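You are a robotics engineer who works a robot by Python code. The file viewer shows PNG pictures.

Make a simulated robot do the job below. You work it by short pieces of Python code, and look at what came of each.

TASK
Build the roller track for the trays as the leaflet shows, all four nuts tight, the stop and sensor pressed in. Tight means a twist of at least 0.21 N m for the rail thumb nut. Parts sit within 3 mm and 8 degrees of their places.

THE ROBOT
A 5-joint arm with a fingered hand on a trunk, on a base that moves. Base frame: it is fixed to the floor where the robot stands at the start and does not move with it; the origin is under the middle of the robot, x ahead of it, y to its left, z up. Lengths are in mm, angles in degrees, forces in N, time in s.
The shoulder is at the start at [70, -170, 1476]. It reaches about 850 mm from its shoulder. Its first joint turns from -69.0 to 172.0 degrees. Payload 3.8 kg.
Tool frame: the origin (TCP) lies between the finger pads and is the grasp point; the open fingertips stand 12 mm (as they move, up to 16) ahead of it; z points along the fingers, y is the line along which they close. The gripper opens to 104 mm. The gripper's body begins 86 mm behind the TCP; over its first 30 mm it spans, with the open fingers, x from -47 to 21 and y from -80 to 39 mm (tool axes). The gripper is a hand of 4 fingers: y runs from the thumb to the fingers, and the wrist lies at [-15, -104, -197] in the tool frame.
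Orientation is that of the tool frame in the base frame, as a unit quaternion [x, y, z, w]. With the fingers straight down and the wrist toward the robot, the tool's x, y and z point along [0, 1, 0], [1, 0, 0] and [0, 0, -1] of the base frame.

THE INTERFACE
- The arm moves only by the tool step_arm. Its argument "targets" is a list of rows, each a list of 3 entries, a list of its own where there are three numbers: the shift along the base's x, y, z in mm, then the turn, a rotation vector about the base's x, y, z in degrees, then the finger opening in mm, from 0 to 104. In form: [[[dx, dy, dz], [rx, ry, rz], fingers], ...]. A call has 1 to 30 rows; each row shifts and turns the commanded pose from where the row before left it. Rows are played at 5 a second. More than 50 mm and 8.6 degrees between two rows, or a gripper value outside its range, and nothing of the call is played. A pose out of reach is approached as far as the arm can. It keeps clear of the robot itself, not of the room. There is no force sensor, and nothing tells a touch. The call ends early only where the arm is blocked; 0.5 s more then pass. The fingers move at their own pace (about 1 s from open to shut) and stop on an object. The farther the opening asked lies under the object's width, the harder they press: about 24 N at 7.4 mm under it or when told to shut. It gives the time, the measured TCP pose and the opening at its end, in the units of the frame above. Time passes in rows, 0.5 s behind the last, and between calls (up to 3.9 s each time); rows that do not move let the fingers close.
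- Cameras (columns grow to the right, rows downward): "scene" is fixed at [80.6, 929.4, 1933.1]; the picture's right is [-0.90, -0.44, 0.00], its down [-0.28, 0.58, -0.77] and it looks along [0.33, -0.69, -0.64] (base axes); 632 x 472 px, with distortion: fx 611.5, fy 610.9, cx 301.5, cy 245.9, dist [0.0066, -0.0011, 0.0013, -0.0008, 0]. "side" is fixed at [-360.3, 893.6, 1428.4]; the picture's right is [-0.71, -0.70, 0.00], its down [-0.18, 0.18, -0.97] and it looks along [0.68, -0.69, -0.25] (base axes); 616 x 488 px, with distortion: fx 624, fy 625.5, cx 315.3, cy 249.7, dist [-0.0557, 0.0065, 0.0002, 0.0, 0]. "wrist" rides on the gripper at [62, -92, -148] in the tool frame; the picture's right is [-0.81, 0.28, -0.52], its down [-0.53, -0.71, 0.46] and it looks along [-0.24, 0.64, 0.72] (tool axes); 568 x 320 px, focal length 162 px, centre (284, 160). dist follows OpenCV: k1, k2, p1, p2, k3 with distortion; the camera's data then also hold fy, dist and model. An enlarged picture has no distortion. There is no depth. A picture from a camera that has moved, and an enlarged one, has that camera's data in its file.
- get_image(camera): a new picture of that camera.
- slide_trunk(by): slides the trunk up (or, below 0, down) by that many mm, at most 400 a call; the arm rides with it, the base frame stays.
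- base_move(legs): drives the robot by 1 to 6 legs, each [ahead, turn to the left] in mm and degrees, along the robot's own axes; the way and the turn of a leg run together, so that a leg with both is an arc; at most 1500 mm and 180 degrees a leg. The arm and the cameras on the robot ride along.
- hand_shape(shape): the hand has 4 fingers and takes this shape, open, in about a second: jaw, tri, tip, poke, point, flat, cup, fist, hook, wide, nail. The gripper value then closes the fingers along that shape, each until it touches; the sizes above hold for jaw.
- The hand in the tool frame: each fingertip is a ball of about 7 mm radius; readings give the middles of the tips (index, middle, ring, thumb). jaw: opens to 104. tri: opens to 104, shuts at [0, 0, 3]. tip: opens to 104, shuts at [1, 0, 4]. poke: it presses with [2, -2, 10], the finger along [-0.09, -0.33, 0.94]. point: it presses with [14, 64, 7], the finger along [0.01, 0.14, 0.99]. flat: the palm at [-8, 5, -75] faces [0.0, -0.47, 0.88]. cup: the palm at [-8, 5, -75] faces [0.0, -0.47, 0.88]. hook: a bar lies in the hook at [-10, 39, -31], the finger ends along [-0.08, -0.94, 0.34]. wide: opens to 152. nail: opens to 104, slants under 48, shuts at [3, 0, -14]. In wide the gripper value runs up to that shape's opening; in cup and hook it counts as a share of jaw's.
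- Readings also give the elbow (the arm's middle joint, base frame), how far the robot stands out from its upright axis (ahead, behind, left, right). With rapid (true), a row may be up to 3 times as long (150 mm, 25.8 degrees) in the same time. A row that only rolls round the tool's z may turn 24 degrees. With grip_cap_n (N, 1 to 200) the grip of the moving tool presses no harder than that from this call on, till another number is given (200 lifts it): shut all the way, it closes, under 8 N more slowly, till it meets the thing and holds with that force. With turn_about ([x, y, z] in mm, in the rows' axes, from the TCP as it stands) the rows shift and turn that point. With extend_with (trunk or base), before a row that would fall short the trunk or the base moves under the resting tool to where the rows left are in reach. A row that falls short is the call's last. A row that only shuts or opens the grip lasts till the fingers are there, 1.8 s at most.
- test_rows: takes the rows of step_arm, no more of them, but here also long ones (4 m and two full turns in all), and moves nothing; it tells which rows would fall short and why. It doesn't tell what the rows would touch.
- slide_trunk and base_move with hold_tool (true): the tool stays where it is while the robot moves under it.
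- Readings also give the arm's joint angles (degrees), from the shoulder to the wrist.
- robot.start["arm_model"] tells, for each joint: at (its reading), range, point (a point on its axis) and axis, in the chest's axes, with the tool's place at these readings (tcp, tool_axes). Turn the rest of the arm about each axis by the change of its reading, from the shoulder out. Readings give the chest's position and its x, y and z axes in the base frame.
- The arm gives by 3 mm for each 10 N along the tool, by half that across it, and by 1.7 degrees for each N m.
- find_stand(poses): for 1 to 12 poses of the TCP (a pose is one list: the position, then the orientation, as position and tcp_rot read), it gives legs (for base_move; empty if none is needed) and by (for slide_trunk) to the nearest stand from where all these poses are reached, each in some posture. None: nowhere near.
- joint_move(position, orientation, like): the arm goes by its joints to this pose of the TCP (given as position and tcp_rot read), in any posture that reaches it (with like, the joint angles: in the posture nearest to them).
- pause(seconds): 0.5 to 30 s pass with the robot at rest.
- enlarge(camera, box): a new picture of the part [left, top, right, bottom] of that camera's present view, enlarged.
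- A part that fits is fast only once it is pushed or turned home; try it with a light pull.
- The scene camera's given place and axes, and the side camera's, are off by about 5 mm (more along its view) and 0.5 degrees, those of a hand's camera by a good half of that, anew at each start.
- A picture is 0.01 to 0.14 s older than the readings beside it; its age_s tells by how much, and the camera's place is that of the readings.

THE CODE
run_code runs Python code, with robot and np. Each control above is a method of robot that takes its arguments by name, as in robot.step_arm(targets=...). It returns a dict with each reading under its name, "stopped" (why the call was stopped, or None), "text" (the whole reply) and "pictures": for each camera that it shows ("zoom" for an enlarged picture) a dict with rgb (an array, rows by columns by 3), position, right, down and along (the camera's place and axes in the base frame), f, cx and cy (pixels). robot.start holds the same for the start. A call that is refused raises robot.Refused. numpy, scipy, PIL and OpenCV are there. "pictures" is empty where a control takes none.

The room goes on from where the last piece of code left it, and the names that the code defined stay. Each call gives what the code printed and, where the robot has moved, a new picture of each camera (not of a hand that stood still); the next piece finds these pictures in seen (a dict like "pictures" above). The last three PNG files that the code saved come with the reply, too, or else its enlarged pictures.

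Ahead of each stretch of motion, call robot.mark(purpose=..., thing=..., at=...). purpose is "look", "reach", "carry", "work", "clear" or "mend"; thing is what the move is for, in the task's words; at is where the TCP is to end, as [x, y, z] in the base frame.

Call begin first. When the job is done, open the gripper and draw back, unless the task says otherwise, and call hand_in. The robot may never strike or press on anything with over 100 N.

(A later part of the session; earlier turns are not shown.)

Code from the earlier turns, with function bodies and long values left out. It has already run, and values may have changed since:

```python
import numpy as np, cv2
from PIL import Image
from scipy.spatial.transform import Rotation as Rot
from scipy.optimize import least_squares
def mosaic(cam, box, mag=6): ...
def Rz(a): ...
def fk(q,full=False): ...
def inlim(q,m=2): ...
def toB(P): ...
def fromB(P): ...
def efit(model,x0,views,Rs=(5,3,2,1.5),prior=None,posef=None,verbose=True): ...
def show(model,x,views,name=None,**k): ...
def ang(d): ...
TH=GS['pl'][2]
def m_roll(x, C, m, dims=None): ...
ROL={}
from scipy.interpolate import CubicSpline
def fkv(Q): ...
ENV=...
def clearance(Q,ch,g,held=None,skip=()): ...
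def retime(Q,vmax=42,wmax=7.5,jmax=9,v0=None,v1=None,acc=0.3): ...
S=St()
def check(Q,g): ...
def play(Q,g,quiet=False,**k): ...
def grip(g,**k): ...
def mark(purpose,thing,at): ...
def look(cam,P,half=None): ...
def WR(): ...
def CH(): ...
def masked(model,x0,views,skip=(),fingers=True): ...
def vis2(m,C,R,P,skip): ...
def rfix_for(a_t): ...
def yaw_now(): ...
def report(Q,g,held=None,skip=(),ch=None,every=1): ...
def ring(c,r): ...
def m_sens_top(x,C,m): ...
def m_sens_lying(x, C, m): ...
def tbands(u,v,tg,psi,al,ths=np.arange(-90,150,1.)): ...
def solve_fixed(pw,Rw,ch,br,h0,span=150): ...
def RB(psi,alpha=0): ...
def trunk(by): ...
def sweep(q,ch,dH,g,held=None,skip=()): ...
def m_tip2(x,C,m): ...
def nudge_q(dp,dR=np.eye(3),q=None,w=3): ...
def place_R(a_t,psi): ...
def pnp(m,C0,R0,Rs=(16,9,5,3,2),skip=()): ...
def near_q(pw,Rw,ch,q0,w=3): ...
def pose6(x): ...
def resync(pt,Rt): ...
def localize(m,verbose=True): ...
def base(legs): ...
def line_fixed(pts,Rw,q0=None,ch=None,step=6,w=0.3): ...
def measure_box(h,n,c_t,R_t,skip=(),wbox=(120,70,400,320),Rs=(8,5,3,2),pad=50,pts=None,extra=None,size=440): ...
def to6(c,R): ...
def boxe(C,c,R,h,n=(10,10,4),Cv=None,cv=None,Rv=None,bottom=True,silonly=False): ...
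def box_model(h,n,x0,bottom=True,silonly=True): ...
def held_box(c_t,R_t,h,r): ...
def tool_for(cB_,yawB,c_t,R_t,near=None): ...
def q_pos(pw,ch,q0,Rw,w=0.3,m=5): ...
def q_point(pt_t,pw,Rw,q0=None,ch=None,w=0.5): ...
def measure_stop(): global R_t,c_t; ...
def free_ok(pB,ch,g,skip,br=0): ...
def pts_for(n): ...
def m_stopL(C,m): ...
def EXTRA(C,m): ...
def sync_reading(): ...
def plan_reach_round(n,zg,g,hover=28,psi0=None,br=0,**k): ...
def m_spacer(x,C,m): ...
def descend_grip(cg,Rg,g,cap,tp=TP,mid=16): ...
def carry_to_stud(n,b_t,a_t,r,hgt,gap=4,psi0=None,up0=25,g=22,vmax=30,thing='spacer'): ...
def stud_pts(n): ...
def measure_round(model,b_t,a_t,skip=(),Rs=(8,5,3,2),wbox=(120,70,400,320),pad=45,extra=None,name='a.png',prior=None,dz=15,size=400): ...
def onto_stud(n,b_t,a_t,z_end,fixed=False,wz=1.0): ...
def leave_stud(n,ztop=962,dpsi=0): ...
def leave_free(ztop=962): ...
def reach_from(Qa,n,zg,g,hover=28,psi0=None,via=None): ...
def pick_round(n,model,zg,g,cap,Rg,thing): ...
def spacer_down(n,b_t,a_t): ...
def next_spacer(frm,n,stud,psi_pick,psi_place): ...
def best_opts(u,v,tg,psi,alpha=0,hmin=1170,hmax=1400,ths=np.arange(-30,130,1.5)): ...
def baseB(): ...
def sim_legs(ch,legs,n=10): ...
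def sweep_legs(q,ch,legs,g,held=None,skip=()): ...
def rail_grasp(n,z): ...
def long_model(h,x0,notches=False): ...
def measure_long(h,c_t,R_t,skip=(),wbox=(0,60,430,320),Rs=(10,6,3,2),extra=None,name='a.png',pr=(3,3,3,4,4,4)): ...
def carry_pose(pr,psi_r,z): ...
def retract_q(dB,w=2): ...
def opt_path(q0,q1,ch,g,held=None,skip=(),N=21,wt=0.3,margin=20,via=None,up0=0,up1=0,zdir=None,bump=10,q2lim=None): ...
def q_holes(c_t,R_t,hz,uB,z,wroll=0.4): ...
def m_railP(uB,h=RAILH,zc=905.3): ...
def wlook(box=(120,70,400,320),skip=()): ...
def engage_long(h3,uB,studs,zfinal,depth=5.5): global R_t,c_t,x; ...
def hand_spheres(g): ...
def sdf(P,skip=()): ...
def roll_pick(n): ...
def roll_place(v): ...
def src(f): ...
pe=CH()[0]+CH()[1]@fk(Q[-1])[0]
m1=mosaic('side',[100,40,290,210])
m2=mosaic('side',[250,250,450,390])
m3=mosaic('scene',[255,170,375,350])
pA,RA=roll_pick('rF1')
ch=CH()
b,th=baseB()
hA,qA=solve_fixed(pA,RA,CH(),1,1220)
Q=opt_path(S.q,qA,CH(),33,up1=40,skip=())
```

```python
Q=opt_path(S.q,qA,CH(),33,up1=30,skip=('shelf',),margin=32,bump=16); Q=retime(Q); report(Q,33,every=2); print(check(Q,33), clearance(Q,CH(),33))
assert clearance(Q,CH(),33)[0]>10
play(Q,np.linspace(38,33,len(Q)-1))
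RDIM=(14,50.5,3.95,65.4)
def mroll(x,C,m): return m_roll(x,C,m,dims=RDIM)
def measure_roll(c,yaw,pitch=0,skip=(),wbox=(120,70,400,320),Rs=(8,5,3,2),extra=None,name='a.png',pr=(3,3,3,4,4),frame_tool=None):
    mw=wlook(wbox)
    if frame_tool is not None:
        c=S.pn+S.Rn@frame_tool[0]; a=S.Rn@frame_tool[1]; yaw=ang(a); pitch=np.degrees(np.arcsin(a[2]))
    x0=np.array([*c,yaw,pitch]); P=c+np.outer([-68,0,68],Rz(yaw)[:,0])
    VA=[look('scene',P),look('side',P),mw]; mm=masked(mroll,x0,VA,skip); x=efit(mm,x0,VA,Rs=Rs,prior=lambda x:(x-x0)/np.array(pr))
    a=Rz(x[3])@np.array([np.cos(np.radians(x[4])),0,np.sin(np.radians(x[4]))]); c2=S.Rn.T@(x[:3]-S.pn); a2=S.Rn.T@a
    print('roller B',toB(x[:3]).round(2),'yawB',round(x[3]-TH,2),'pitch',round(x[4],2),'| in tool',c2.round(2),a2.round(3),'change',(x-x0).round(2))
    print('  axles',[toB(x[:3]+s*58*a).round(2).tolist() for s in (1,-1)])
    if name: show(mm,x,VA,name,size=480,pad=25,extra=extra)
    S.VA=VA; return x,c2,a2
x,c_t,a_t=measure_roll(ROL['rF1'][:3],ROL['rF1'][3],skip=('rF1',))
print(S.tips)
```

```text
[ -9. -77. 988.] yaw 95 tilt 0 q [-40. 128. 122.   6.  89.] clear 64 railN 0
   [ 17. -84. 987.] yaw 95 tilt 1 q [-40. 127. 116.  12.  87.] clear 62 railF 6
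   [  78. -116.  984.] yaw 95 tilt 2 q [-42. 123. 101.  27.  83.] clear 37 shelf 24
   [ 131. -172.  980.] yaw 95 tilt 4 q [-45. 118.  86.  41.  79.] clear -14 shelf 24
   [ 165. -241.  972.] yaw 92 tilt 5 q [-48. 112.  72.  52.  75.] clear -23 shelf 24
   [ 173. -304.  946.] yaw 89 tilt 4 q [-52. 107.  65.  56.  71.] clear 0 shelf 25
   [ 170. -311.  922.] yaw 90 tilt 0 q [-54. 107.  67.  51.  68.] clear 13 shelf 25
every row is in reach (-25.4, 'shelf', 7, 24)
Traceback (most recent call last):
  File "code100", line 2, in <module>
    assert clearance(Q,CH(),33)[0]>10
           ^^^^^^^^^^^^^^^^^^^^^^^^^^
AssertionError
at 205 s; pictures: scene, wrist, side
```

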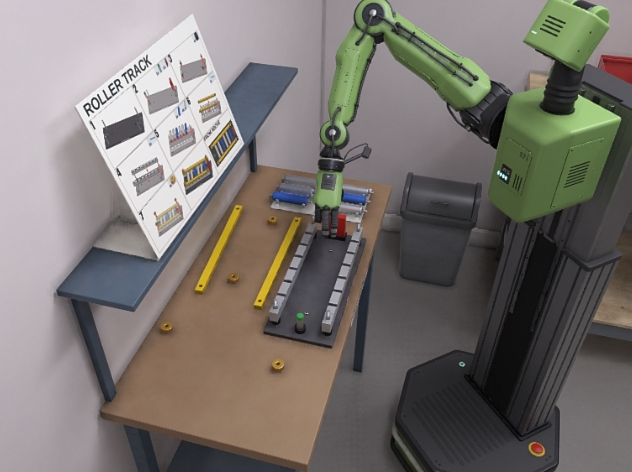

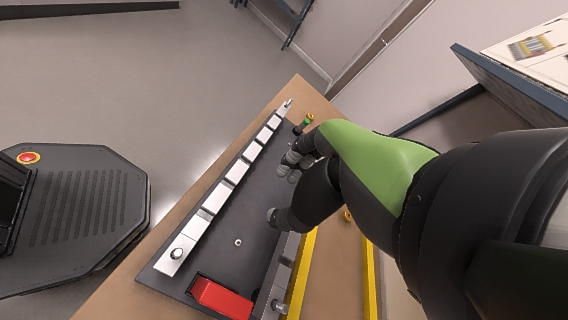

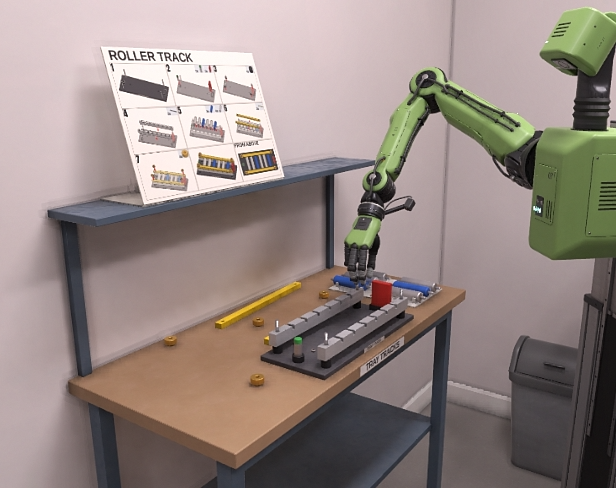

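```python
RDIM=(14,50.5,3.95,65.4)
def mroll(x,C,m): return m_roll(x,C,m,dims=RDIM)
def measure_roll(c=None,yaw=0,pitch=0,skip=(),wbox=(120,70,400,320),Rs=(8,5,3,2),extra=None,name='a.png',pr=(3,3,3,4,4),frame_tool=None):
    mw=wlook(wbox)
    if frame_tool is not None:
        c=S.pn+S.Rn@frame_tool[0]; a=S.Rn@frame_tool[1]; yaw=ang(a); pitch=np.degrees(np.arcsin(a[2]))
    x0=np.array([*c,yaw,pitch]); P=c+np.outer([-68,0,68],Rz(yaw)[:,0])
    VA=[look('scene',P),look('side',P),mw]; mm=masked(mroll,x0,VA,skip); x=efit(mm,x0,VA,Rs=Rs,prior=lambda x:(x-x0)/np.array(pr))
    a=Rz(x[3])@np.array([np.cos(np.radians(x[4])),0,np.sin(np.radians(x[4]))]); c2=S.Rn.T@(x[:3]-S.pn); a2=S.Rn.T@a
    print('roller B',toB(x[:3]).round(2),'yawB',round(x[3]-TH,2),'pitch',round(x[4],2),'| in tool',c2.round(2),a2.round(3),'change',(x-x0).round(2))
    print('  axles',[toB(x[:3]+s*58*a).round(2).tolist() for s in (1,-1)])
    if name: show(mm,x,VA,name,size=480,pad=25,extra=extra)
    S.VA=VA; return x,c2,a2
Q=opt_path(S.q,qA,CH(),33,up1=20,margin=24,N=31); Q=retime(Q); report(Q,33,every=1); print(check(Q,33), clearance(Q,CH(),33))
assert clearance(Q,CH(),33)[0]>10
```

```text
[ -9. -77. 988.] yaw 95 tilt 0 q [-40. 128. 122.   6.  89.] clear 64 railN 0
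   [-15. -75. 992.] yaw 96 tilt 0 q [-39. 129. 122.   7.  88.] clear 66 railN 0
   [ -25.  -71. 1001.] yaw 100 tilt 0 q [-38. 131. 123.   9.  87.] clear 72 railN 0
   [ -28.  -70. 1014.] yaw 106 tilt 1 q [-36. 131. 122.  14.  83.] clear 84 railN 0
   [   0.  -80. 1012.] yaw 106 tilt 6 q [-36. 123. 115.  22.  78.] clear 86 stop 12
   [  31. -102. 1000.] yaw 104 tilt 10 q [-38. 117. 107.  30.  75.] clear 58 FR 12
   [  58. -128.  986.] yaw 101 tilt 12 q [-40. 112. 100.  35.  73.] clear 27 FR 12
   [  81. -158.  971.] yaw 98 tilt 13 q [-42. 109.  94.  40.  72.] clear 22 FR 12
   [ 103. -189.  958.] yaw 96 tilt 12 q [-44. 107.  88.  43.  71.] clear 22 FR 0
   [ 125. -221.  947.] yaw 94 tilt 9 q [-46. 107.  81.  46.  70.] clear 23 shelf 24
   [ 145. -254.  938.] yaw 92 tilt 6 q [-49. 107.  75.  49.  69.] clear 19 shelf 24
   [ 159. -283.  930.] yaw 91 tilt 3 q [-52. 107.  71.  50.  68.] clear 16 shelf 25
   [ 167. -302.  924.] yaw 90 tilt 1 q [-54. 107.  68.  51.  68.] clear 14 shelf 25
   [ 170. -311.  922.] yaw 90 tilt 0 q [-54. 107.  67.  51.  68.] clear 13 shelf 25
every row is in reach (13.3, 'shelf', 13, 25)
at 205 s; pictures: scene, wrist, side
```

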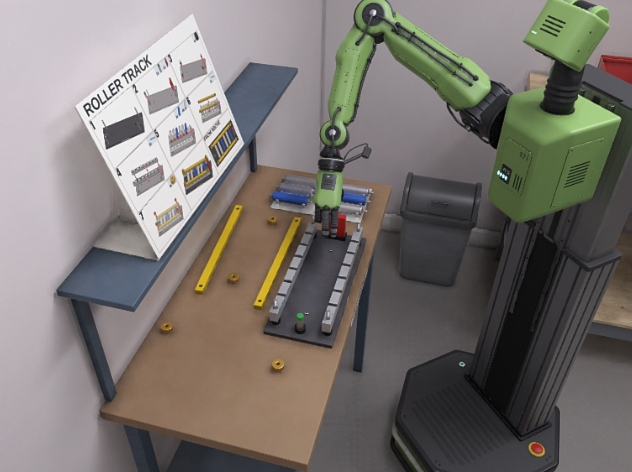

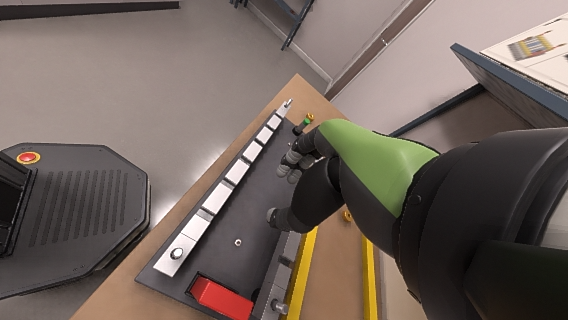

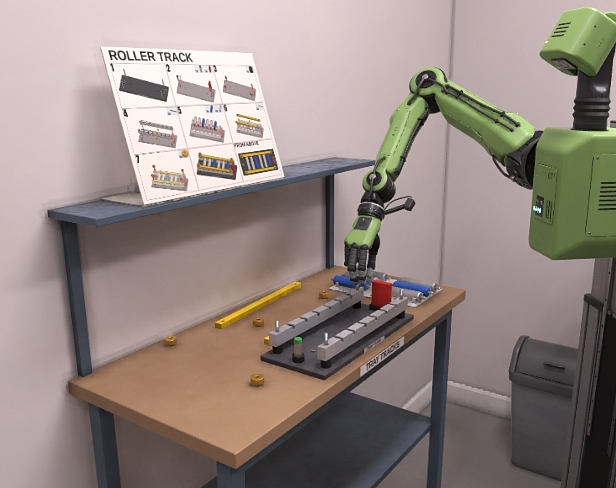

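```python
def spline_path(qs,n=40):
    qs=np.array(qs); p,R,_=fkv(qs); d=np.linalg.norm(np.diff(p,axis=0),axis=1)+3*np.degrees(Rot.from_matrix(R[1:]@np.swapaxes(R[:-1],1,2)).magnitude())
    s=np.r_[0,np.cumsum(d)]; return CubicSpline(s,qs,bc_type='natural')(np.linspace(0,s[-1],n))
Q2=retime(spline_path([Q[0],Q[6],Q[8],Q[10],Q[-1]])); report(Q2,33); print(check(Q2,33),clearance(Q2,CH(),33))
assert clearance(Q2,CH(),33)[0]>10
play(Q2,np.linspace(38,33,len(Q2)-1))
x,c_t,a_t=measure_roll(ROL['rF1'][:3],ROL['rF1'][3],skip=('rF1',))
print(S.tips)
```

```text
[ -9. -77. 988.] yaw 95 tilt 0 q [-40. 128. 122.   6.  89.] clear 64 railN 0
   [ -5. -78. 988.] yaw 95 tilt 1 q [-39. 127. 120.   8.  88.] clear 67 railN 0
   [  4. -82. 989.] yaw 97 tilt 3 q [-39. 125. 117.  12.  85.] clear 71 stop 12
   [ 19. -91. 991.] yaw 98 tilt 6 q [-39. 121. 113.  19.  81.] clear 64 stop 12
   [  38. -106.  991.] yaw 100 tilt 9 q [-39. 116. 107.  28.  77.] clear 47 FR 12
   [  61. -131.  985.] yaw 101 tilt 13 q [-40. 112. 100.  36.  73.] clear 26 FR 12
   [  83. -161.  971.] yaw 98 tilt 13 q [-42. 109.  93.  41.  71.] clear 25 FR 12
   [ 105. -191.  957.] yaw 96 tilt 11 q [-44. 107.  87.  44.  71.] clear 23 FR 0
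   [ 126. -223.  947.] yaw 94 tilt 9 q [-47. 107.  81.  46.  70.] clear 22 shelf 24
   [ 146. -256.  938.] yaw 92 tilt 6 q [-49. 107.  75.  49.  69.] clear 19 shelf 24
   [ 159. -283.  929.] yaw 91 tilt 3 q [-52. 107.  71.  50.  68.] clear 16 shelf 25
   [ 167. -302.  924.] yaw 90 tilt 1 q [-54. 107.  68.  51.  68.] clear 14 shelf 25
   [ 170. -311.  922.] yaw 90 tilt 0 q [-54. 107.  67.  51.  68.] clear 13 shelf 25
every row is in reach (13.3, 'shelf', 12, 25)
t 208.0 stop None | B [ 172.3 -309.4  922.1] yawB 89.8 | meas-cmd [-0.2  1.1 -0.5] [-0.11  0.13  0.12] | g 32.4 | q [-54.5 107.   66.6  51.2  67.9] dq [-0.1  0.1 -0.   0.2  0.1] | chest [  78.9 -368.  1264.8] H 52.11
pnp 550 0.66 tool B [ 169.17 -310.62  921.6 ] vs expected [-1.33  0.28 -0.34] [-0.02  0.35  0.2 ] vs reading [-1.2 -0.7 -0.2] rot left [0.07 0.14 0.06]
fit med 0.27 used [61, 63, 39] [63, 68, 40]
roller B [ 170.59 -312.37  876.93] yawB -0.28 pitch 0.0 | in tool [-1.57 -1.69 44.67] [-1.    -0.002 -0.003] change [ 0.05 -0.28 -0.31  0.02  0.  ]
  axles [[228.59, -312.65, 876.93], [112.59, -312.09, 876.93]]
[[  8.7  24.    5.5]
 [ -8.6  22.6   4. ]
 [-24.7  -6.9 -56.2]
 [ -0.6 -25.1   3.4]]
at 208 s; pictures: scene, wrist, side, a.png
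```

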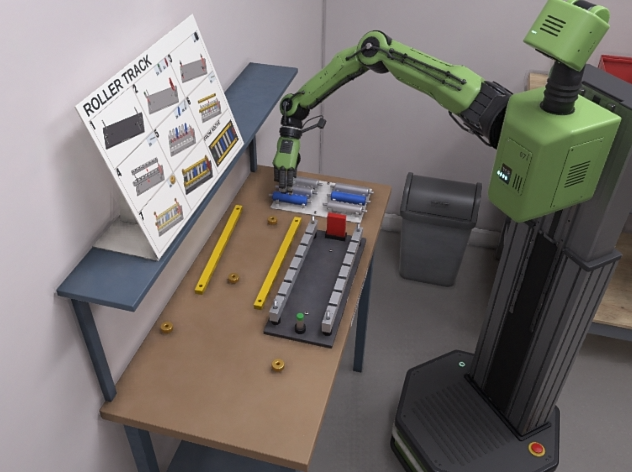

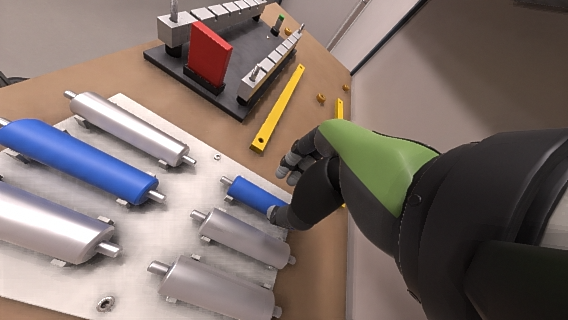

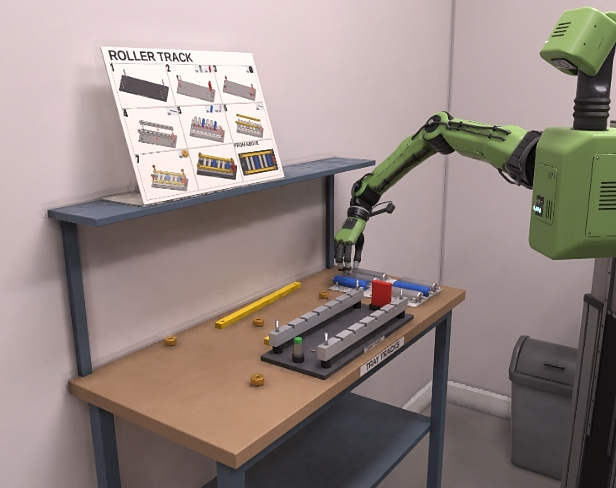

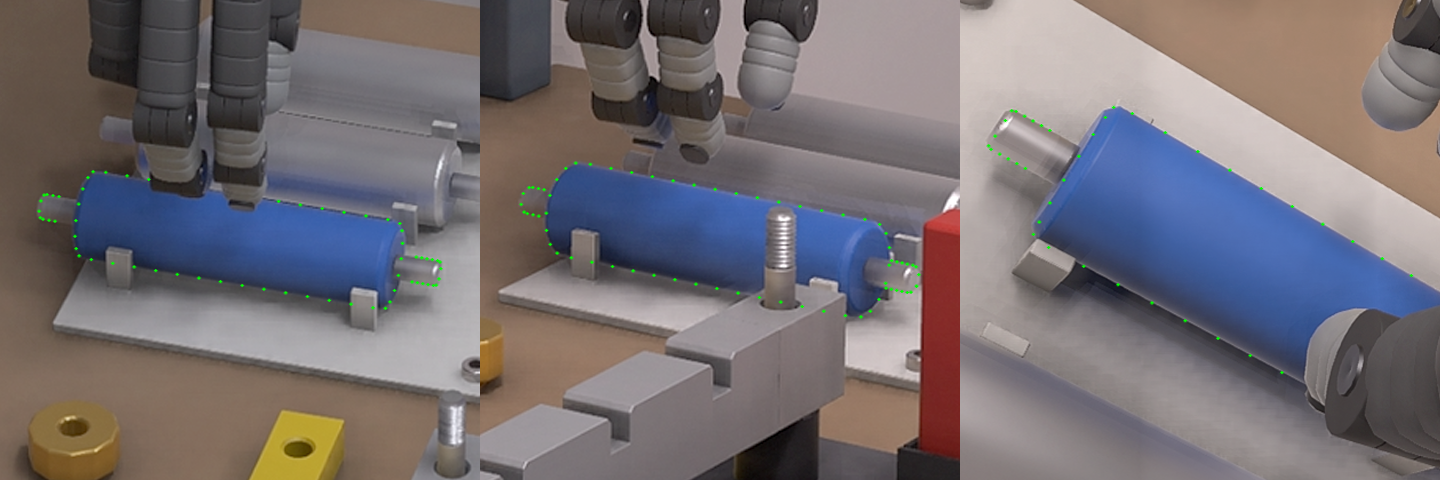

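```python
d=c_t[2]-4.5
trunk(-d); grip(0,grip_cap_n=12)
ROL0=dict(ROL); del ROL['rF1']; del ENV['rF1']
pB,RBw=roll_place(-120)
mark('carry','roller',pB)
trunk(38)
c_t=c_t-[0,0,d]
x,c_t,a_t=measure_roll(frame_tool=(c_t,a_t))
print(S.tips, S.r['grip_width'])
```

```text
t 209.2 stop None | B [ 171.4 -309.9  881.4] yawB 89.8 | meas-cmd [ 0.2 -0.7 -1.1] [-0.13 -0.2   0.  ] | g 32.4 | q [-54.5 107.   66.8  50.8  67.8] dq [ 0.   0.  -0.  -0.2 -0.1] | chest [  79.2 -367.2 1225.3] H 52.11
t 210.1 stop None | B [ 171.6 -310.3  880.9] yawB 89.8 | meas-cmd [ 0.  -0.9 -1.2] [-0.04 -0.1   0.  ] | g 24.8 | q [-54.5 107.   66.7  50.9  67.8] dq [ 0.   0.  -0.1 -0.1 -0.1] | chest [  79.7 -367.5 1225.2] H 52.11
tips [[9.5, 18.4, 4.1], [-8.5, 17.8, 4.0], [-24.9, -7.1, -58.0], [0.5, -18.3, 2.6]]
t 211.2 stop None | B [ 172.9 -310.3  917.8] yawB 90.0 | meas-cmd [1.8 0.4 0.9] [-0.05 -0.01  0.12] | g 23.8 | q [-54.5 107.   66.5  51.4  67.9] dq [ 0.   0.  -0.3  0.4  0. ] | chest [  79.4 -368.6 1260.3] H 52.11
pnp 500 0.7 tool B [ 168.71 -311.29  917.82] vs expected [-0.46 -0.66 -1.61] [0.18 0.37 0.11] vs reading [-2.2 -0.6  0.3] rot left [0.04 0.09 0.04]
fit med 0.31 used [54, 52, 35] [57, 58, 36]
roller B [ 170.59 -312.33  913.74] yawB -0.52 pitch 0.4 | in tool [-1.92 -1.04  4.07] [-1.    -0.008 -0.015] change [ 0.23  0.7   0.43 -0.32  0.65]
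  axles [[228.59, -312.85, 914.14], [112.6, -311.8, 913.33]]
[[  9.5  18.4   4.1]
 [ -8.5  17.8   4. ]
 [-25.2  -4.6 -65.2]
 [  0.5 -18.3   2.6]] 23.8
at 211 s; pictures: scene, wrist, side, a.png
```

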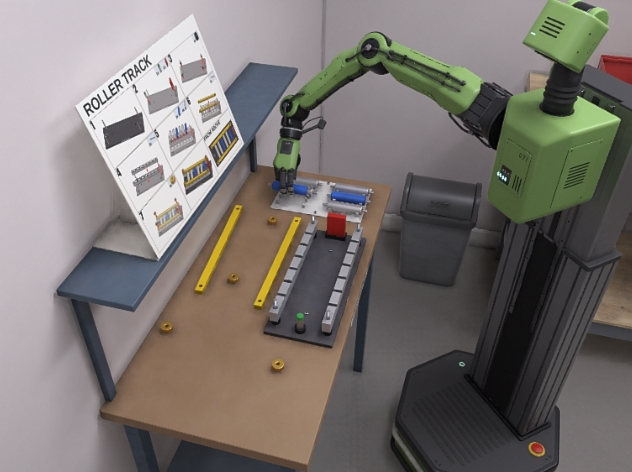

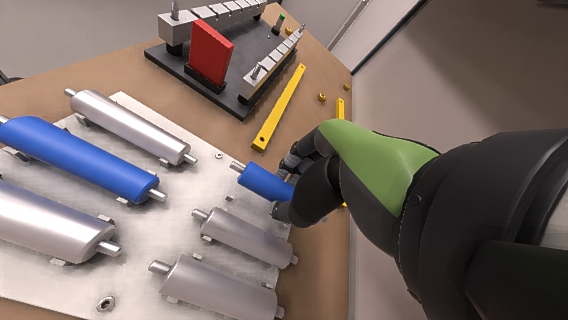

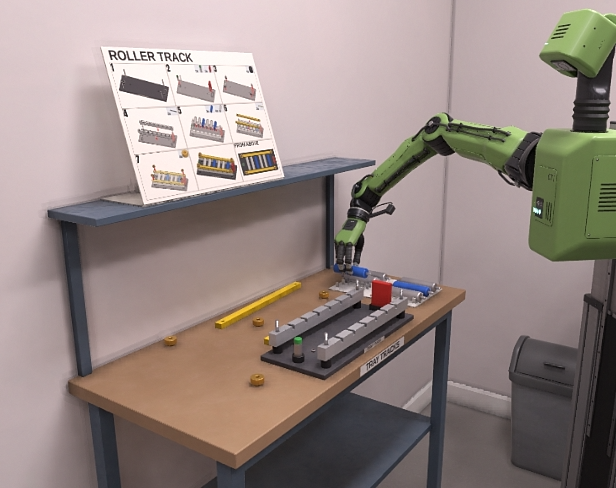

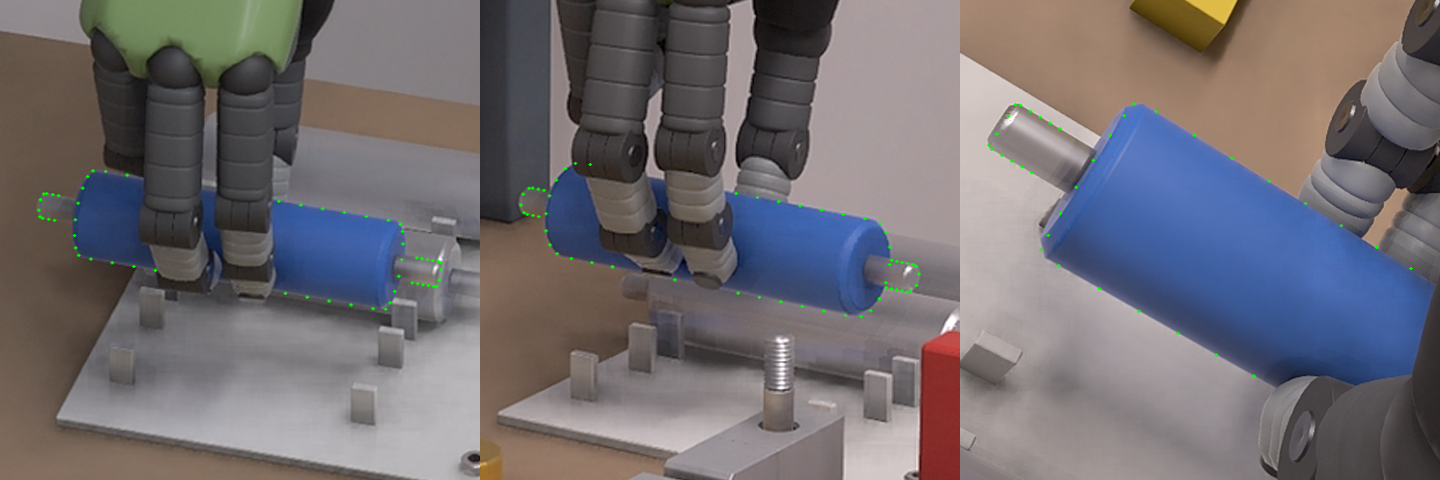

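```python
def q_roll(cw,aw,c_t,a_t,ch,q0):
    def f(q):
        p,R=fk(q); p=ch[0]+ch[1]@p; R=ch[1]@R
        return np.r_[p+R@c_t-cw,(R@a_t-aw)*100]
    s=least_squares(f,q0); R=Rz(-TH)@ch[1]@fk(s.x)[1]
    return s.x,np.degrees(np.arctan2(R[1,2],-R[2,2])),np.abs(s.fun).max()
UW=Rz(TH)[:,0]
def held_roll(c_t,a_t):
    return np.array([[*(c_t+a_t*s),14.5] for s in np.linspace(-38,38,7)]+[[*(c_t+a_t*s),4.5] for s in (-62,-55,55,62)]+[[*(c_t+a_t*s+d),3] for s in (-48,48) for d in ([0,0,11],[0,11,0],[0,-11,0],[0,8,8],[0,-8,8])])
def chs(th,h): return (np.array([*CH()[0][:2],h]),Rz(th+TH))
qB0=np.array([-40,128,121,7,89.])
b,th=baseB()
for v in (-120,-72,-24,24,72,120):
    print('v',v)
    for t_ in (30,36,42.2,48,54,60):
        o=[]
        for h in (1200,1230,1262,1300):
            q,l,e=q_roll(fromB([-0.3,v,913.8]),UW,c_t,a_t,chs(t_,h),qB0); o.append(f"h{h}: {l:5.1f}{'' if inlim(q,2) and e<.1 else 'X'} q2 {q[1]:.0f}")
        print('  ',t_,o)
```

```text
v -120
   30 ['h1200: -38.9X q2 182', 'h1230: -38.7X q2 182', 'h1262: -38.4X q2 181', 'h1300: -38.1X q2 181']
   36 ['h1200: -18.0X q2 153', 'h1230: -24.1X q2 159', 'h1262: -28.2X q2 164', 'h1300: -31.5X q2 167']
   42.2 ['h1200:  80.5 q2 47', 'h1230:  51.5 q2 67', 'h1262:  20.5X q2 92', 'h1300: -21.4X q2 146']
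   48 ['h1200:  90.6X q2 43', 'h1230:  89.4X q2 41', 'h1262:  76.0 q2 45', 'h1300:  39.4 q2 68']
   54 ['h1200:  93.3X q2 45', 'h1230:  93.6X q2 41', 'h1262:  95.5X q2 37', 'h1300:  99.9X q2 30']
   60 ['h1200: 109.2X q2 37', 'h1230: 106.5X q2 35', 'h1262: 103.4X q2 33', 'h1300:  98.3X q2 32']
v -72
   30 ['h1200: -46.6X q2 192', 'h1230: -45.1X q2 191', 'h1262: -43.6X q2 191', 'h1300: -41.8X q2 189']
   36 ['h1200: -36.0X q2 178', 'h1230: -36.4X q2 178', 'h1262: -36.7X q2 178', 'h1300: -37.0X q2 179']
   42.2 ['h1200: -11.1 q2 144', 'h1230: -19.9X q2 154', 'h1262: -25.4X q2 159', 'h1300: -29.8X q2 164']
   48 ['h1200:  90.7X q2 39', 'h1230:  74.5 q2 47', 'h1262:  31.3X q2 78', 'h1300: -20.0 q2 144']
   54 ['h1200:  94.6X q2 41', 'h1230:  93.3X q2 39', 'h1262:  91.6X q2 36', 'h1300:   4.0X q2 102']
   60 ['h1200: 100.9X q2 41', 'h1230: 111.3X q2 31', 'h1262: 108.0X q2 30', 'h1300: 102.2X q2 29']
v -24
   30 ['h1200: -50.1X q2 198', 'h1230: -48.2X q2 197', 'h1262: -46.2X q2 196', 'h1300: -43.8X q2 195']
   36 ['h1200: -43.9X q2 188', 'h1230: -42.8X q2 188', 'h1262: -41.8X q2 187', 'h1300: -40.6X q2 186']
   42.2 ['h1200: -31.6X q2 172', 'h1230: -32.9X q2 173', 'h1262: -34.1X q2 174', 'h1300: -35.3X q2 175']
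   48 ['h1200:  -6.2 q2 137', 'h1230: -16.6X q2 149', 'h1262: -23.1X q2 156', 'h1300: -28.2X q2 161']
   54 ['h1200:  93.8X q2 38', 'h1230:  12.4X q2 103', 'h1262:  13.3 q2 97', 'h1300: -17.8 q2 140']
   60 ['h1200: 101.1X q2 38', 'h1230: 101.9X q2 35', 'h1262: 111.6X q2 26', 'h1300:   2.7X q2 102']
v 24
   30 ['h1200: -50.8X q2 201', 'h1230: -48.8X q2 200', 'h1262: 127.2X q2 -7', 'h1300: -43.9X q2 198']
   36 ['h1200: -47.3X q2 194', 'h1230: -45.9X q2 193', 'h1262: -44.2X q2 192', 'h1300: -42.4X q2 191']
   42.2 ['h1200: -40.1X q2 183', 'h1230: -39.8X q2 183', 'h1262: -39.4X q2 182', 'h1300: -38.9X q2 182']
   48 ['h1200: -27.4X q2 167', 'h1230: -29.7X q2 168', 'h1262: -31.7X q2 170', 'h1300: -33.7X q2 171']
   54 ['h1200:   1.0 q2 127', 'h1230: -12.1 q2 142', 'h1262: -19.9X q2 151', 'h1300: -26.1X q2 157']
   60 ['h1200:  16.9X q2 100', 'h1230:  11.1X q2 104', 'h1262:   7.8X q2 104', 'h1300:  51.8X q2 52']
v 72
   30 ['h1200: -49.3X q2 203', 'h1230: -47.4X q2 202', 'h1262: 123.0X q2 -11', 'h1300: 114.4X q2 -10']
   36 ['h1200: -48.0X q2 197', 'h1230: -46.4X q2 196', 'h1262: -44.6X q2 195', 'h1300: -42.4X q2 194']
   42.2 ['h1200: -44.0X q2 189', 'h1230: -43.0X q2 188', 'h1262: -42.0X q2 188', 'h1300: -40.7X q2 187']
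   48 ['h1200: -36.4X q2 178', 'h1230: -36.7X q2 178', 'h1262: -37.0X q2 178', 'h1300: -37.4X q2 178']
   54 ['h1200: -21.9X q2 160', 'h1230: -25.5X q2 163', 'h1262: -28.7X q2 165', 'h1300: -31.7X q2 167']
   60 ['h1200:  17.8 q2 101', 'h1230:  -7.4 q2 135', 'h1262: -16.3X q2 145', 'h1300: -23.7X q2 152']
v 120
   30 ['h1200: 128.6X q2 -15', 'h1230: 122.9X q2 -15', 'h1262: -41.7X q2 203', 'h1300: 106.1X q2 -14']
   36 ['h1200: -46.4X q2 199', 'h1230: -44.8X q2 198', 'h1262: -42.9X q2 197', 'h1300: -40.6X q2 197']
   42.2 ['h1200: -45.0X q2 192', 'h1230: -43.8X q2 191', 'h1262: -42.4X q2 191', 'h1300: -40.8X q2 190']
   48 ['h1200: -40.8X q2 184', 'h1230: -40.3X q2 184', 'h1262: -39.8X q2 183', 'h1300: -39.2X q2 183']
   54 ['h1200: -31.9X q2 172', 'h1230: -33.1X q2 173', 'h1262: -34.3X q2 173', 'h1300: -35.6X q2 174']
   60 ['h1200: -16.1X q2 153', 'h1230: -21.0X q2 156', 'h1262: -25.4X q2 160', 'h1300: -29.6X q2 163']
at 211 s; pictures: none, as the robot has not moved
```

```python
def place_pose(v,c_t,a_t,lean=0,z=913.8,u=-0.3):
    R0=Rot.from_rotvec(UW*np.radians(lean)).as_matrix()@RB(90); a=R0@a_t
    ax=np.cross(a,UW); Rg=Rot.from_rotvec(ax).as_matrix()@R0
    return fromB([u,v,z])-Rg@c_t,Rg
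HR=held_roll(c_t,a_t)
for lean in (-6,0,6):
    pB,RBw=place_pose(-120,c_t,a_t,lean)
    for t_ in (35,36,37,38,39,40,41,42.2):
        h,q=solve_fixed(pB,RBw,chs(t_,1262),1,1220)
        print(lean,t_,h and round(h),q.round() if h else None,h and inlim(q,3),h and clearance(q[None],chs(t_,h),34))
```

```text
-6 35 1148 [-35. 141. 121.  13.  99.] True (11.7, 'stop', 0, 14)
-6 36 1172 [-38. 139. 121.  10.  97.] True (11.7, 'stop', 0, 14)
-6 37 1192 [-41. 137. 120.   8.  95.] True (11.7, 'stop', 0, 14)
-6 38 1209 [-43. 135. 120.   6.  93.] True (11.7, 'stop', 0, 14)
-6 39 1224 [-45. 133. 120.   4.  92.] True (11.7, 'stop', 0, 14)
-6 40 1237 [-47. 131. 119.   3.  90.] True (11.7, 'stop', 0, 14)
-6 41 1249 [-49. 129. 119.   2.  89.] True (11.7, 'stop', 0, 14)
-6 42.2 1261 [-50. 127. 118.   1.  87.] True (11.7, 'stop', 0, 14)
0 35 1143 [-33. 134. 121.  13.  95.] True (7.1, 'stop', 0, 15)
0 36 1167 [-36. 132. 121.  11.  92.] True (7.1, 'stop', 0, 15)
0 37 1186 [-39. 130. 121.   9.  90.] True (7.1, 'stop', 0, 15)
0 38 1202 [-41. 127. 121.   7.  88.] True (7.1, 'stop', 0, 15)
0 39 1217 [-43. 125. 120.   6.  86.] True (7.1, 'stop', 0, 15)
0 40 1230 [-44. 123. 120.   5.  85.] True (7.1, 'stop', 0, 15)
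0 41 1242 [-46. 121. 119.   4.  83.] True (7.1, 'stop', 0, 15)
0 42.2 1256 [-47. 119. 118.   3.  81.] True (7.1, 'stop', 0, 15)
6 35 1141 [-31. 127. 122.  14.  90.] True (2.8, 'stop', 0, 15)
6 36 1164 [-34. 124. 122.  11.  88.] True (2.8, 'stop', 0, 15)
6 37 1183 [-37. 122. 121.  10.  85.] True (2.8, 'stop', 0, 15)
6 38 1199 [-39. 120. 121.   8.  83.] True (2.8, 'stop', 0, 15)
6 39 1214 [-41. 118. 120.   7.  81.] True (2.8, 'stop', 0, 15)
6 40 1227 [-42. 115. 119.   7.  79.] True (2.8, 'stop', 0, 15)
6 41 1239 [-44. 113. 119.   6.  78.] True (2.8, 'stop', 0, 15)
6 42.2 1253 [-45. 111. 118.   6.  76.] True (2.8, 'stop', 0, 15)
at 211 s; pictures: none, as the robot has not moved
```

```python
def q_rollp(cw,c_t,a_t,ch,q0,lean=0,wl=0.3,wp=0.3,yawB=0):
    """roller centre exact, yaw exact, pitch and lean soft"""
    def e(q):
        p,R=fk(q); p=ch[0]+ch[1]@p; R=ch[1]@R; a=Rz(-TH-yawB)@R@a_t; Rb=Rz(-TH)@R
        return np.r_[p+R@c_t-cw,np.degrees(a[1]),np.degrees(np.arcsin(a[2])),np.degrees(np.arctan2(Rb[1,2],-Rb[2,2]))-lean]
    s=least_squares(lambda q:e(q)*[1,1,1,2,wp,wl],q0); r=e(s.x); return s.x,r
qB0=np.array([-48,122,118,2,84.])
for h in (1240,1250,1262):
  for dz in (0,10,20,40,60):
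    q,r=q_rollp(fromB([-0.3,-120,913.8+dz]),c_t,a_t,chs(42.16,h),qB0,lean=-3,wl=0.3,wp=0.1); print(h,dz,q.round(1),r.round(2))
print('pick')
for dz in (0,10,20,40,60):
    q,r=q_rollp(fromB([170,-312,877+dz]),c_t,a_t,chs(42.16,1224),S.q,wl=0.3,wp=0.1); print(dz,q.round(1),r.round(2))
```

```text
1240 0 [-47.7 123.7 111.5  17.7  91. ] [  0.01   0.05  -0.04   0.01 -10.03   0.38]
1240 10 [-47.1 124.  109.3  23.1  93.6] [  0.01   0.06  -0.04   0.02 -13.45   0.37]
1240 20 [-46.4 124.3 107.5  27.6  95.7] [  0.02   0.07  -0.04   0.02 -16.27   0.34]
1240 40 [-44.9 124.8 104.7  35.   99.5] [  0.02   0.08  -0.04   0.03 -20.86   0.23]
1240 60 [-43.3 125.1 102.5  41.1 102.8] [  0.03   0.08  -0.04   0.03 -24.52   0.1 ]
1250 0 [-48.3 123.2 114.6  10.6  87.8] [ 0.    0.04 -0.03  0.01 -5.48  0.32]
1250 10 [-47.7 123.7 111.5  17.7  91. ] [  0.01   0.05  -0.04   0.01 -10.03   0.38]
1250 20 [-47.1 124.  109.3  23.1  93.6] [  0.01   0.06  -0.04   0.02 -13.45   0.37]
1250 40 [-45.7 124.6 106.   31.5  97.7] [  0.02   0.07  -0.04   0.03 -18.71   0.29]
1250 60 [-44.2 124.9 103.6  38.2 101.2] [  0.02   0.08  -0.04   0.03 -22.78   0.16]
1262 0 [-49.7 125.  120.9  -4.3  83.8] [ 0.01 -0.19  0.17 -0.01  3.59 -2.09]
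1262 10 [-48.4 123.1 115.4   8.8  87. ] [ 0.    0.04 -0.03  0.01 -4.32  0.29]
1262 20 [-47.8 123.6 112.1  16.5  90.4] [ 0.01  0.05 -0.04  0.01 -9.24  0.38]
1262 40 [-46.6 124.3 107.8  26.8  95.3] [  0.01   0.07  -0.04   0.02 -15.74   0.34]
1262 60 [-45.1 124.7 104.9  34.4  99.2] [  0.02   0.07  -0.04   0.03 -20.45   0.24]
pick
0 [-54.6 107.1  66.9  51.3  67.5] [-0.   -0.    0.   -0.    0.6  -0.05]
10 [-54.6 108.   65.1  54.7  69.5] [ 0.    0.   -0.    0.   -1.47  0.11]
20 [-54.6 108.8  63.4  57.9  71.3] [ 0.01  0.   -0.01  0.   -3.37  0.24]
40 [-54.4 110.2  60.2  63.8  74.6] [ 0.02  0.01 -0.01  0.01 -6.74  0.44]
60 [-54.  111.4  57.2  69.1  77.6] [ 0.03  0.01 -0.01  0.01 -9.65  0.58]
at 211 s; pictures: none, as the robot has not moved
```

```python
b,th=baseB()
c,_=sweep_legs(S.q,CH(),[[0,38-th]],25,HR); assert c>5
base([[0,38-th]])
x,c_t,a_t=measure_roll(frame_tool=(c_t,a_t),name=None); HR=held_roll(c_t,a_t)
print(baseB(),CH()[0])
pB,RBw=place_pose(-120,c_t,a_t,-3)
hB,qB=solve_fixed(pB,RBw,CH(),1,1220); print(hB,qB,CH()[0][2]-hB)
Q=opt_path(S.q,qB,CH(),25,held=HR,margin=20,N=25,bump=15); Q=retime(Q); report(Q,25,HR); print(check(Q,0),clearance(Q,CH(),25,HR))
```

```text
sweep (8.3, 'rF2', 0, 25, 9) ends [-492. -183. 1260.] 38.0 tcp [[164.0, -335.0], [158.0, -359.0]]
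t 212.2 stop None | B [ 160.3 -359.2  919.5] yawB 85.5 | meas-cmd [ 1.4 -2.1  1.4] [-0.16 -0.38 -0.19] | g 23.8 | q [-54.4 107.1  66.4  51.4  67.9] dq [ 0.   0.2 -0.3  0.  -0. ] | chest [  79.2 -366.1 1260.5] H 47.86
pnp 493 0.66 tool B [ 158.2  -359.13  919.17] vs expected [ 0.62 -1.73  1.34] [-0.12 -0.08 -0.09] vs reading [-0.4  0.7 -0. ] rot left [-0.09 -0.16 -0.07]
fit med 0.3 used [51, 55, 36] [56, 58, 36]
roller B [ 160.27 -360.29  914.79] yawB -4.86 pitch 0.31 | in tool [-2.19 -1.    4.36] [-1.    -0.009 -0.015] change [ 0.26  0.07 -0.29 -0.07 -0.01]
  axles [[218.06, -365.21, 915.1], [102.48, -355.37, 914.48]]
(array([-491.94157215, -180.77159202]), np.float64(37.94914428706683)) [  77.39833114 -367.12556738 1260.27492927]
1209.0706578565455 [-42.50784906 130.6548545  120.29363592   6.21149874  89.90814725] 51.204271414644836
   [ 158. -359.  919.] yaw 86 tilt 1 q [-54. 107.  66.  52.  68.] clear 9 rF2 26
   [ 156. -349.  921.] yaw 86 tilt 1 q [-54. 107.  68.  51.  68.] clear 12 rF2 31
   [ 149. -328.  925.] yaw 86 tilt 3 q [-52. 107.  71.  50.  69.] clear 23 rF2 45
   [ 138. -296.  931.] yaw 87 tilt 6 q [-49. 107.  76.  47.  70.] clear 31 shelf 24
   [ 122. -260.  941.] yaw 88 tilt 8 q [-47. 108.  83.  43.  72.] clear 35 shelf 24
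   [ 107. -224.  956.] yaw 90 tilt 10 q [-44. 109.  89.  40.  74.] clear 35 shelf 24
   [  93. -190.  974.] yaw 91 tilt 10 q [-41. 112.  95.  36.  76.] clear 19 FR 25
   [  75. -157.  989.] yaw 93 tilt 7 q [-40. 118. 102.  29.  79.] clear 26 FR 27
   [  48. -133.  989.] yaw 93 tilt 3 q [-40. 124. 109.  21.  83.] clear 34 FR 29
   [  23. -123.  980.] yaw 92 tilt 1 q [-41. 128. 115.  13.  87.] clear 34 FR 31
   [   6. -120.  973.] yaw 91 tilt 2 q [-42. 130. 119.   8.  89.] clear 33 FR 45
   [  -2. -119.  969.] yaw 90 tilt 3 q [-43. 131. 120.   6.  90.] clear 32 railN 36
every row is in reach (9.4, 'rF2', 0, 26)
at 212 s; pictures: scene, wrist, side, 1849_zoom.png, 1850_zoom.png, 1851_zoom.png
```

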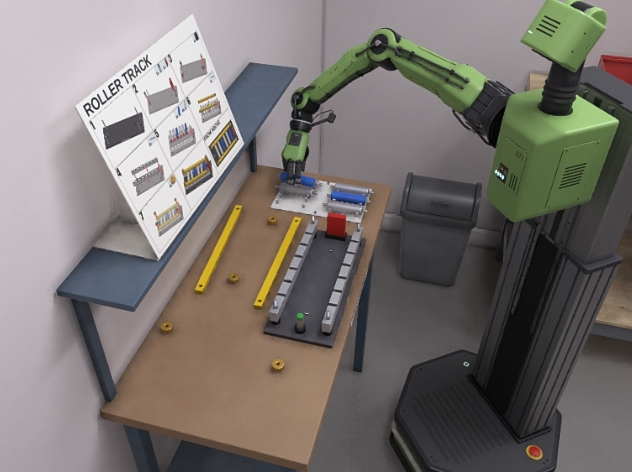

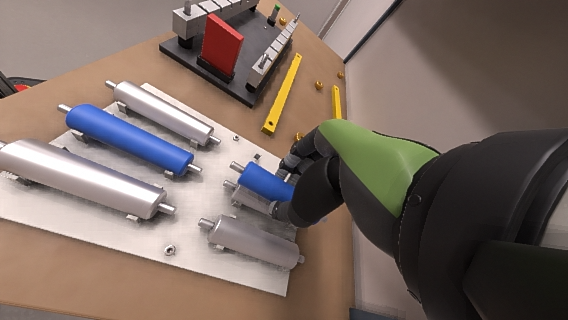

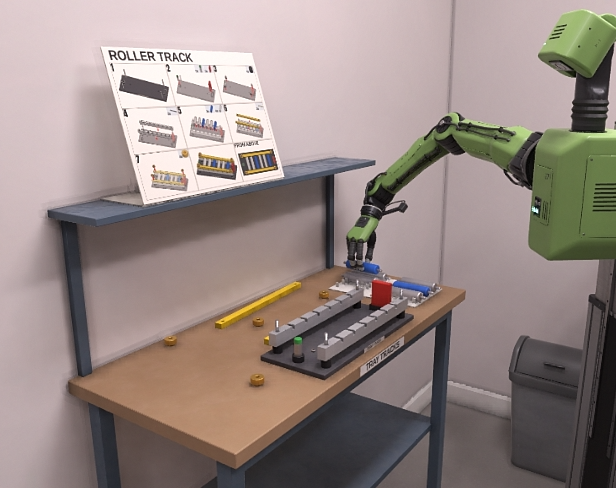

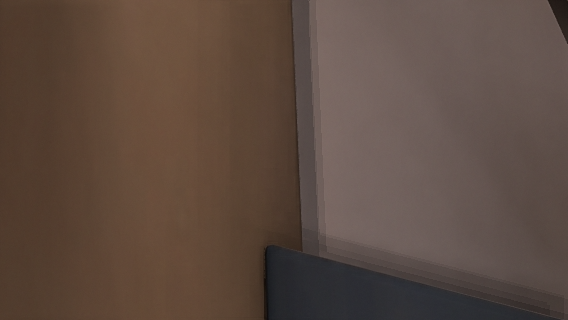

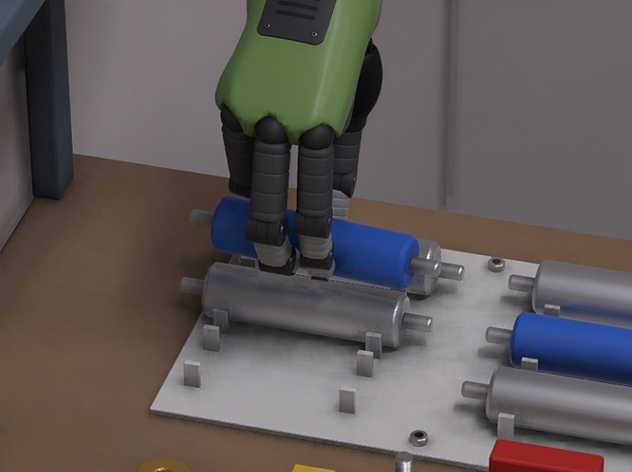

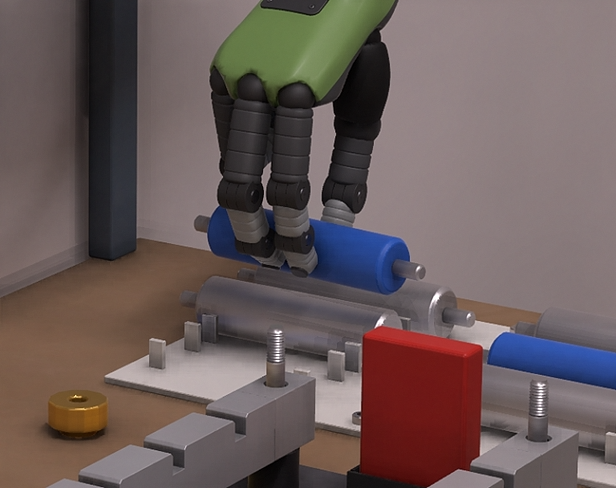

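```python
def notch_pts(v):
    P=[]
    for u0 in (61.7,-62.3):
        for s in (1,-1):
            P+=[fromB([u0+t,v+s*4.5,919.3]) for t in np.linspace(-10,10,6)]
            P+=[fromB([u0+e,v+s*4.5,z]) for e in (10,-10) for z in (916,913,909.8)]
    return np.array(P)
Q=retime(Q,vmax=36)
play(Q,0)
x,c_t,a_t=measure_roll(frame_tool=(c_t,a_t),extra=notch_pts(-120))
```

```text
t 215.2 stop None | B [   0.7 -118.7  972.5] yawB 90.7 | meas-cmd [2.6 0.2 2.2] [-0.   -0.36  0.16] | g 23.6 | q [-42.3 131.1 120.3   6.1  90. ] dq [ 0.2  0.4  0.  -0.1  0.1] | chest [  78.1 -366.8 1261.4] H 47.89
pnp 500 0.71 tool B [  -2.8  -118.8   970.58] vs expected [-0.35  0.09  1.19] [-0.06 -0.28  0.2 ] vs reading [-1.7  0.3 -1.6] rot left [0.01 0.02 0.01]
fit med 0.23 used [54, 53, 36] [56, 58, 36]
roller B [  -0.69 -120.1   966.49] yawB 0.3 pitch -0.09 | in tool [-2.14 -1.1   4.14] [-1.    -0.006 -0.008] change [-0.03 -0.09  0.22  0.12 -0.39]
  axles [[57.31, -119.8, 966.4], [-58.69, -120.4, 966.58]]
at 215 s; pictures: scene, wrist, side, a.png
```

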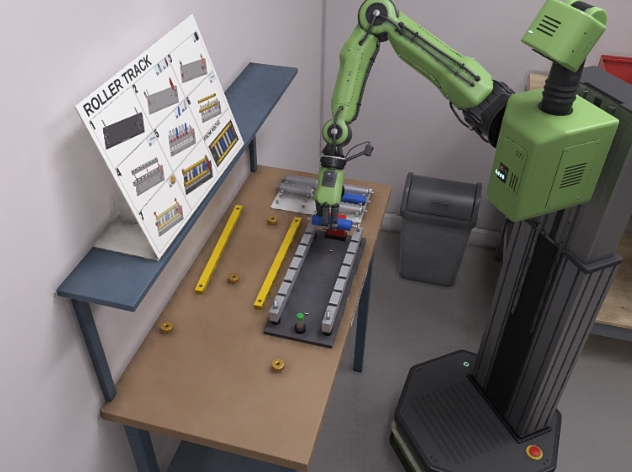

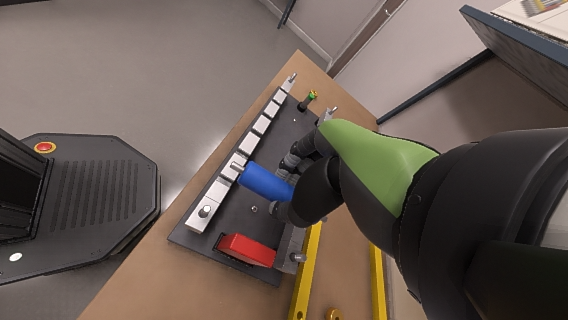

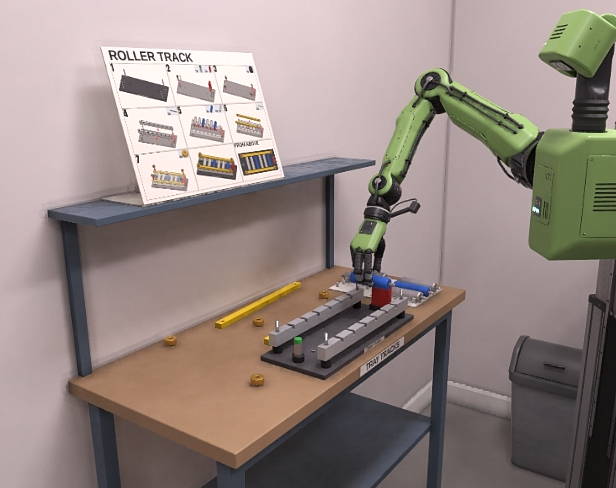

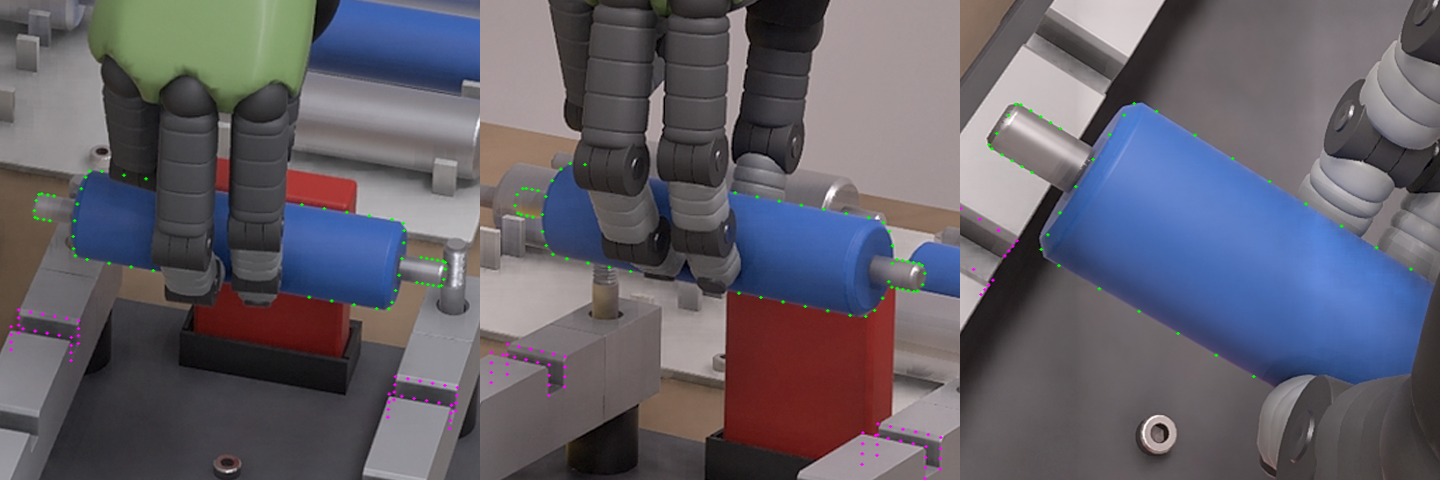

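```python
trunk(-(x[2]-914.2))
x,c_t,a_t=measure_roll(frame_tool=(c_t,a_t),extra=notch_pts(-120))
```

```text
t 216.3 stop None | B [   1.7 -119.   919.5] yawB 90.7 | meas-cmd [ 2.7 -0.   0.8] [ 0.08 -0.04 -0.  ] | g 23.1 | q [-42.3 131.  120.2   6.2  89.9] dq [ 0.2  0.1 -0.1  0.1  0.1] | chest [  78.2 -367.2 1209.3] H 47.89
pnp 429 0.69 tool B [  -2.26 -118.79  918.91] vs expected [0.54 0.01 0.62] [0.11 0.01 0.06] vs reading [-2.2  0.5 -0.3] rot left [0.04 0.08 0.05]
fit med 0.46 used [39, 34, 27] [39, 35, 27]
roller B [  -0.11 -120.26  914.86] yawB 0.56 pitch 0.14 | in tool [-2.17 -1.28  4.11] [-1.    -0.002 -0.011] change [ 0.06 -0.17  0.04  0.26  0.15]
  axles [[57.89, -119.69, 915.0], [-58.1, -120.83, 914.71]]
at 216 s; pictures: scene, wrist, side, a.png
```

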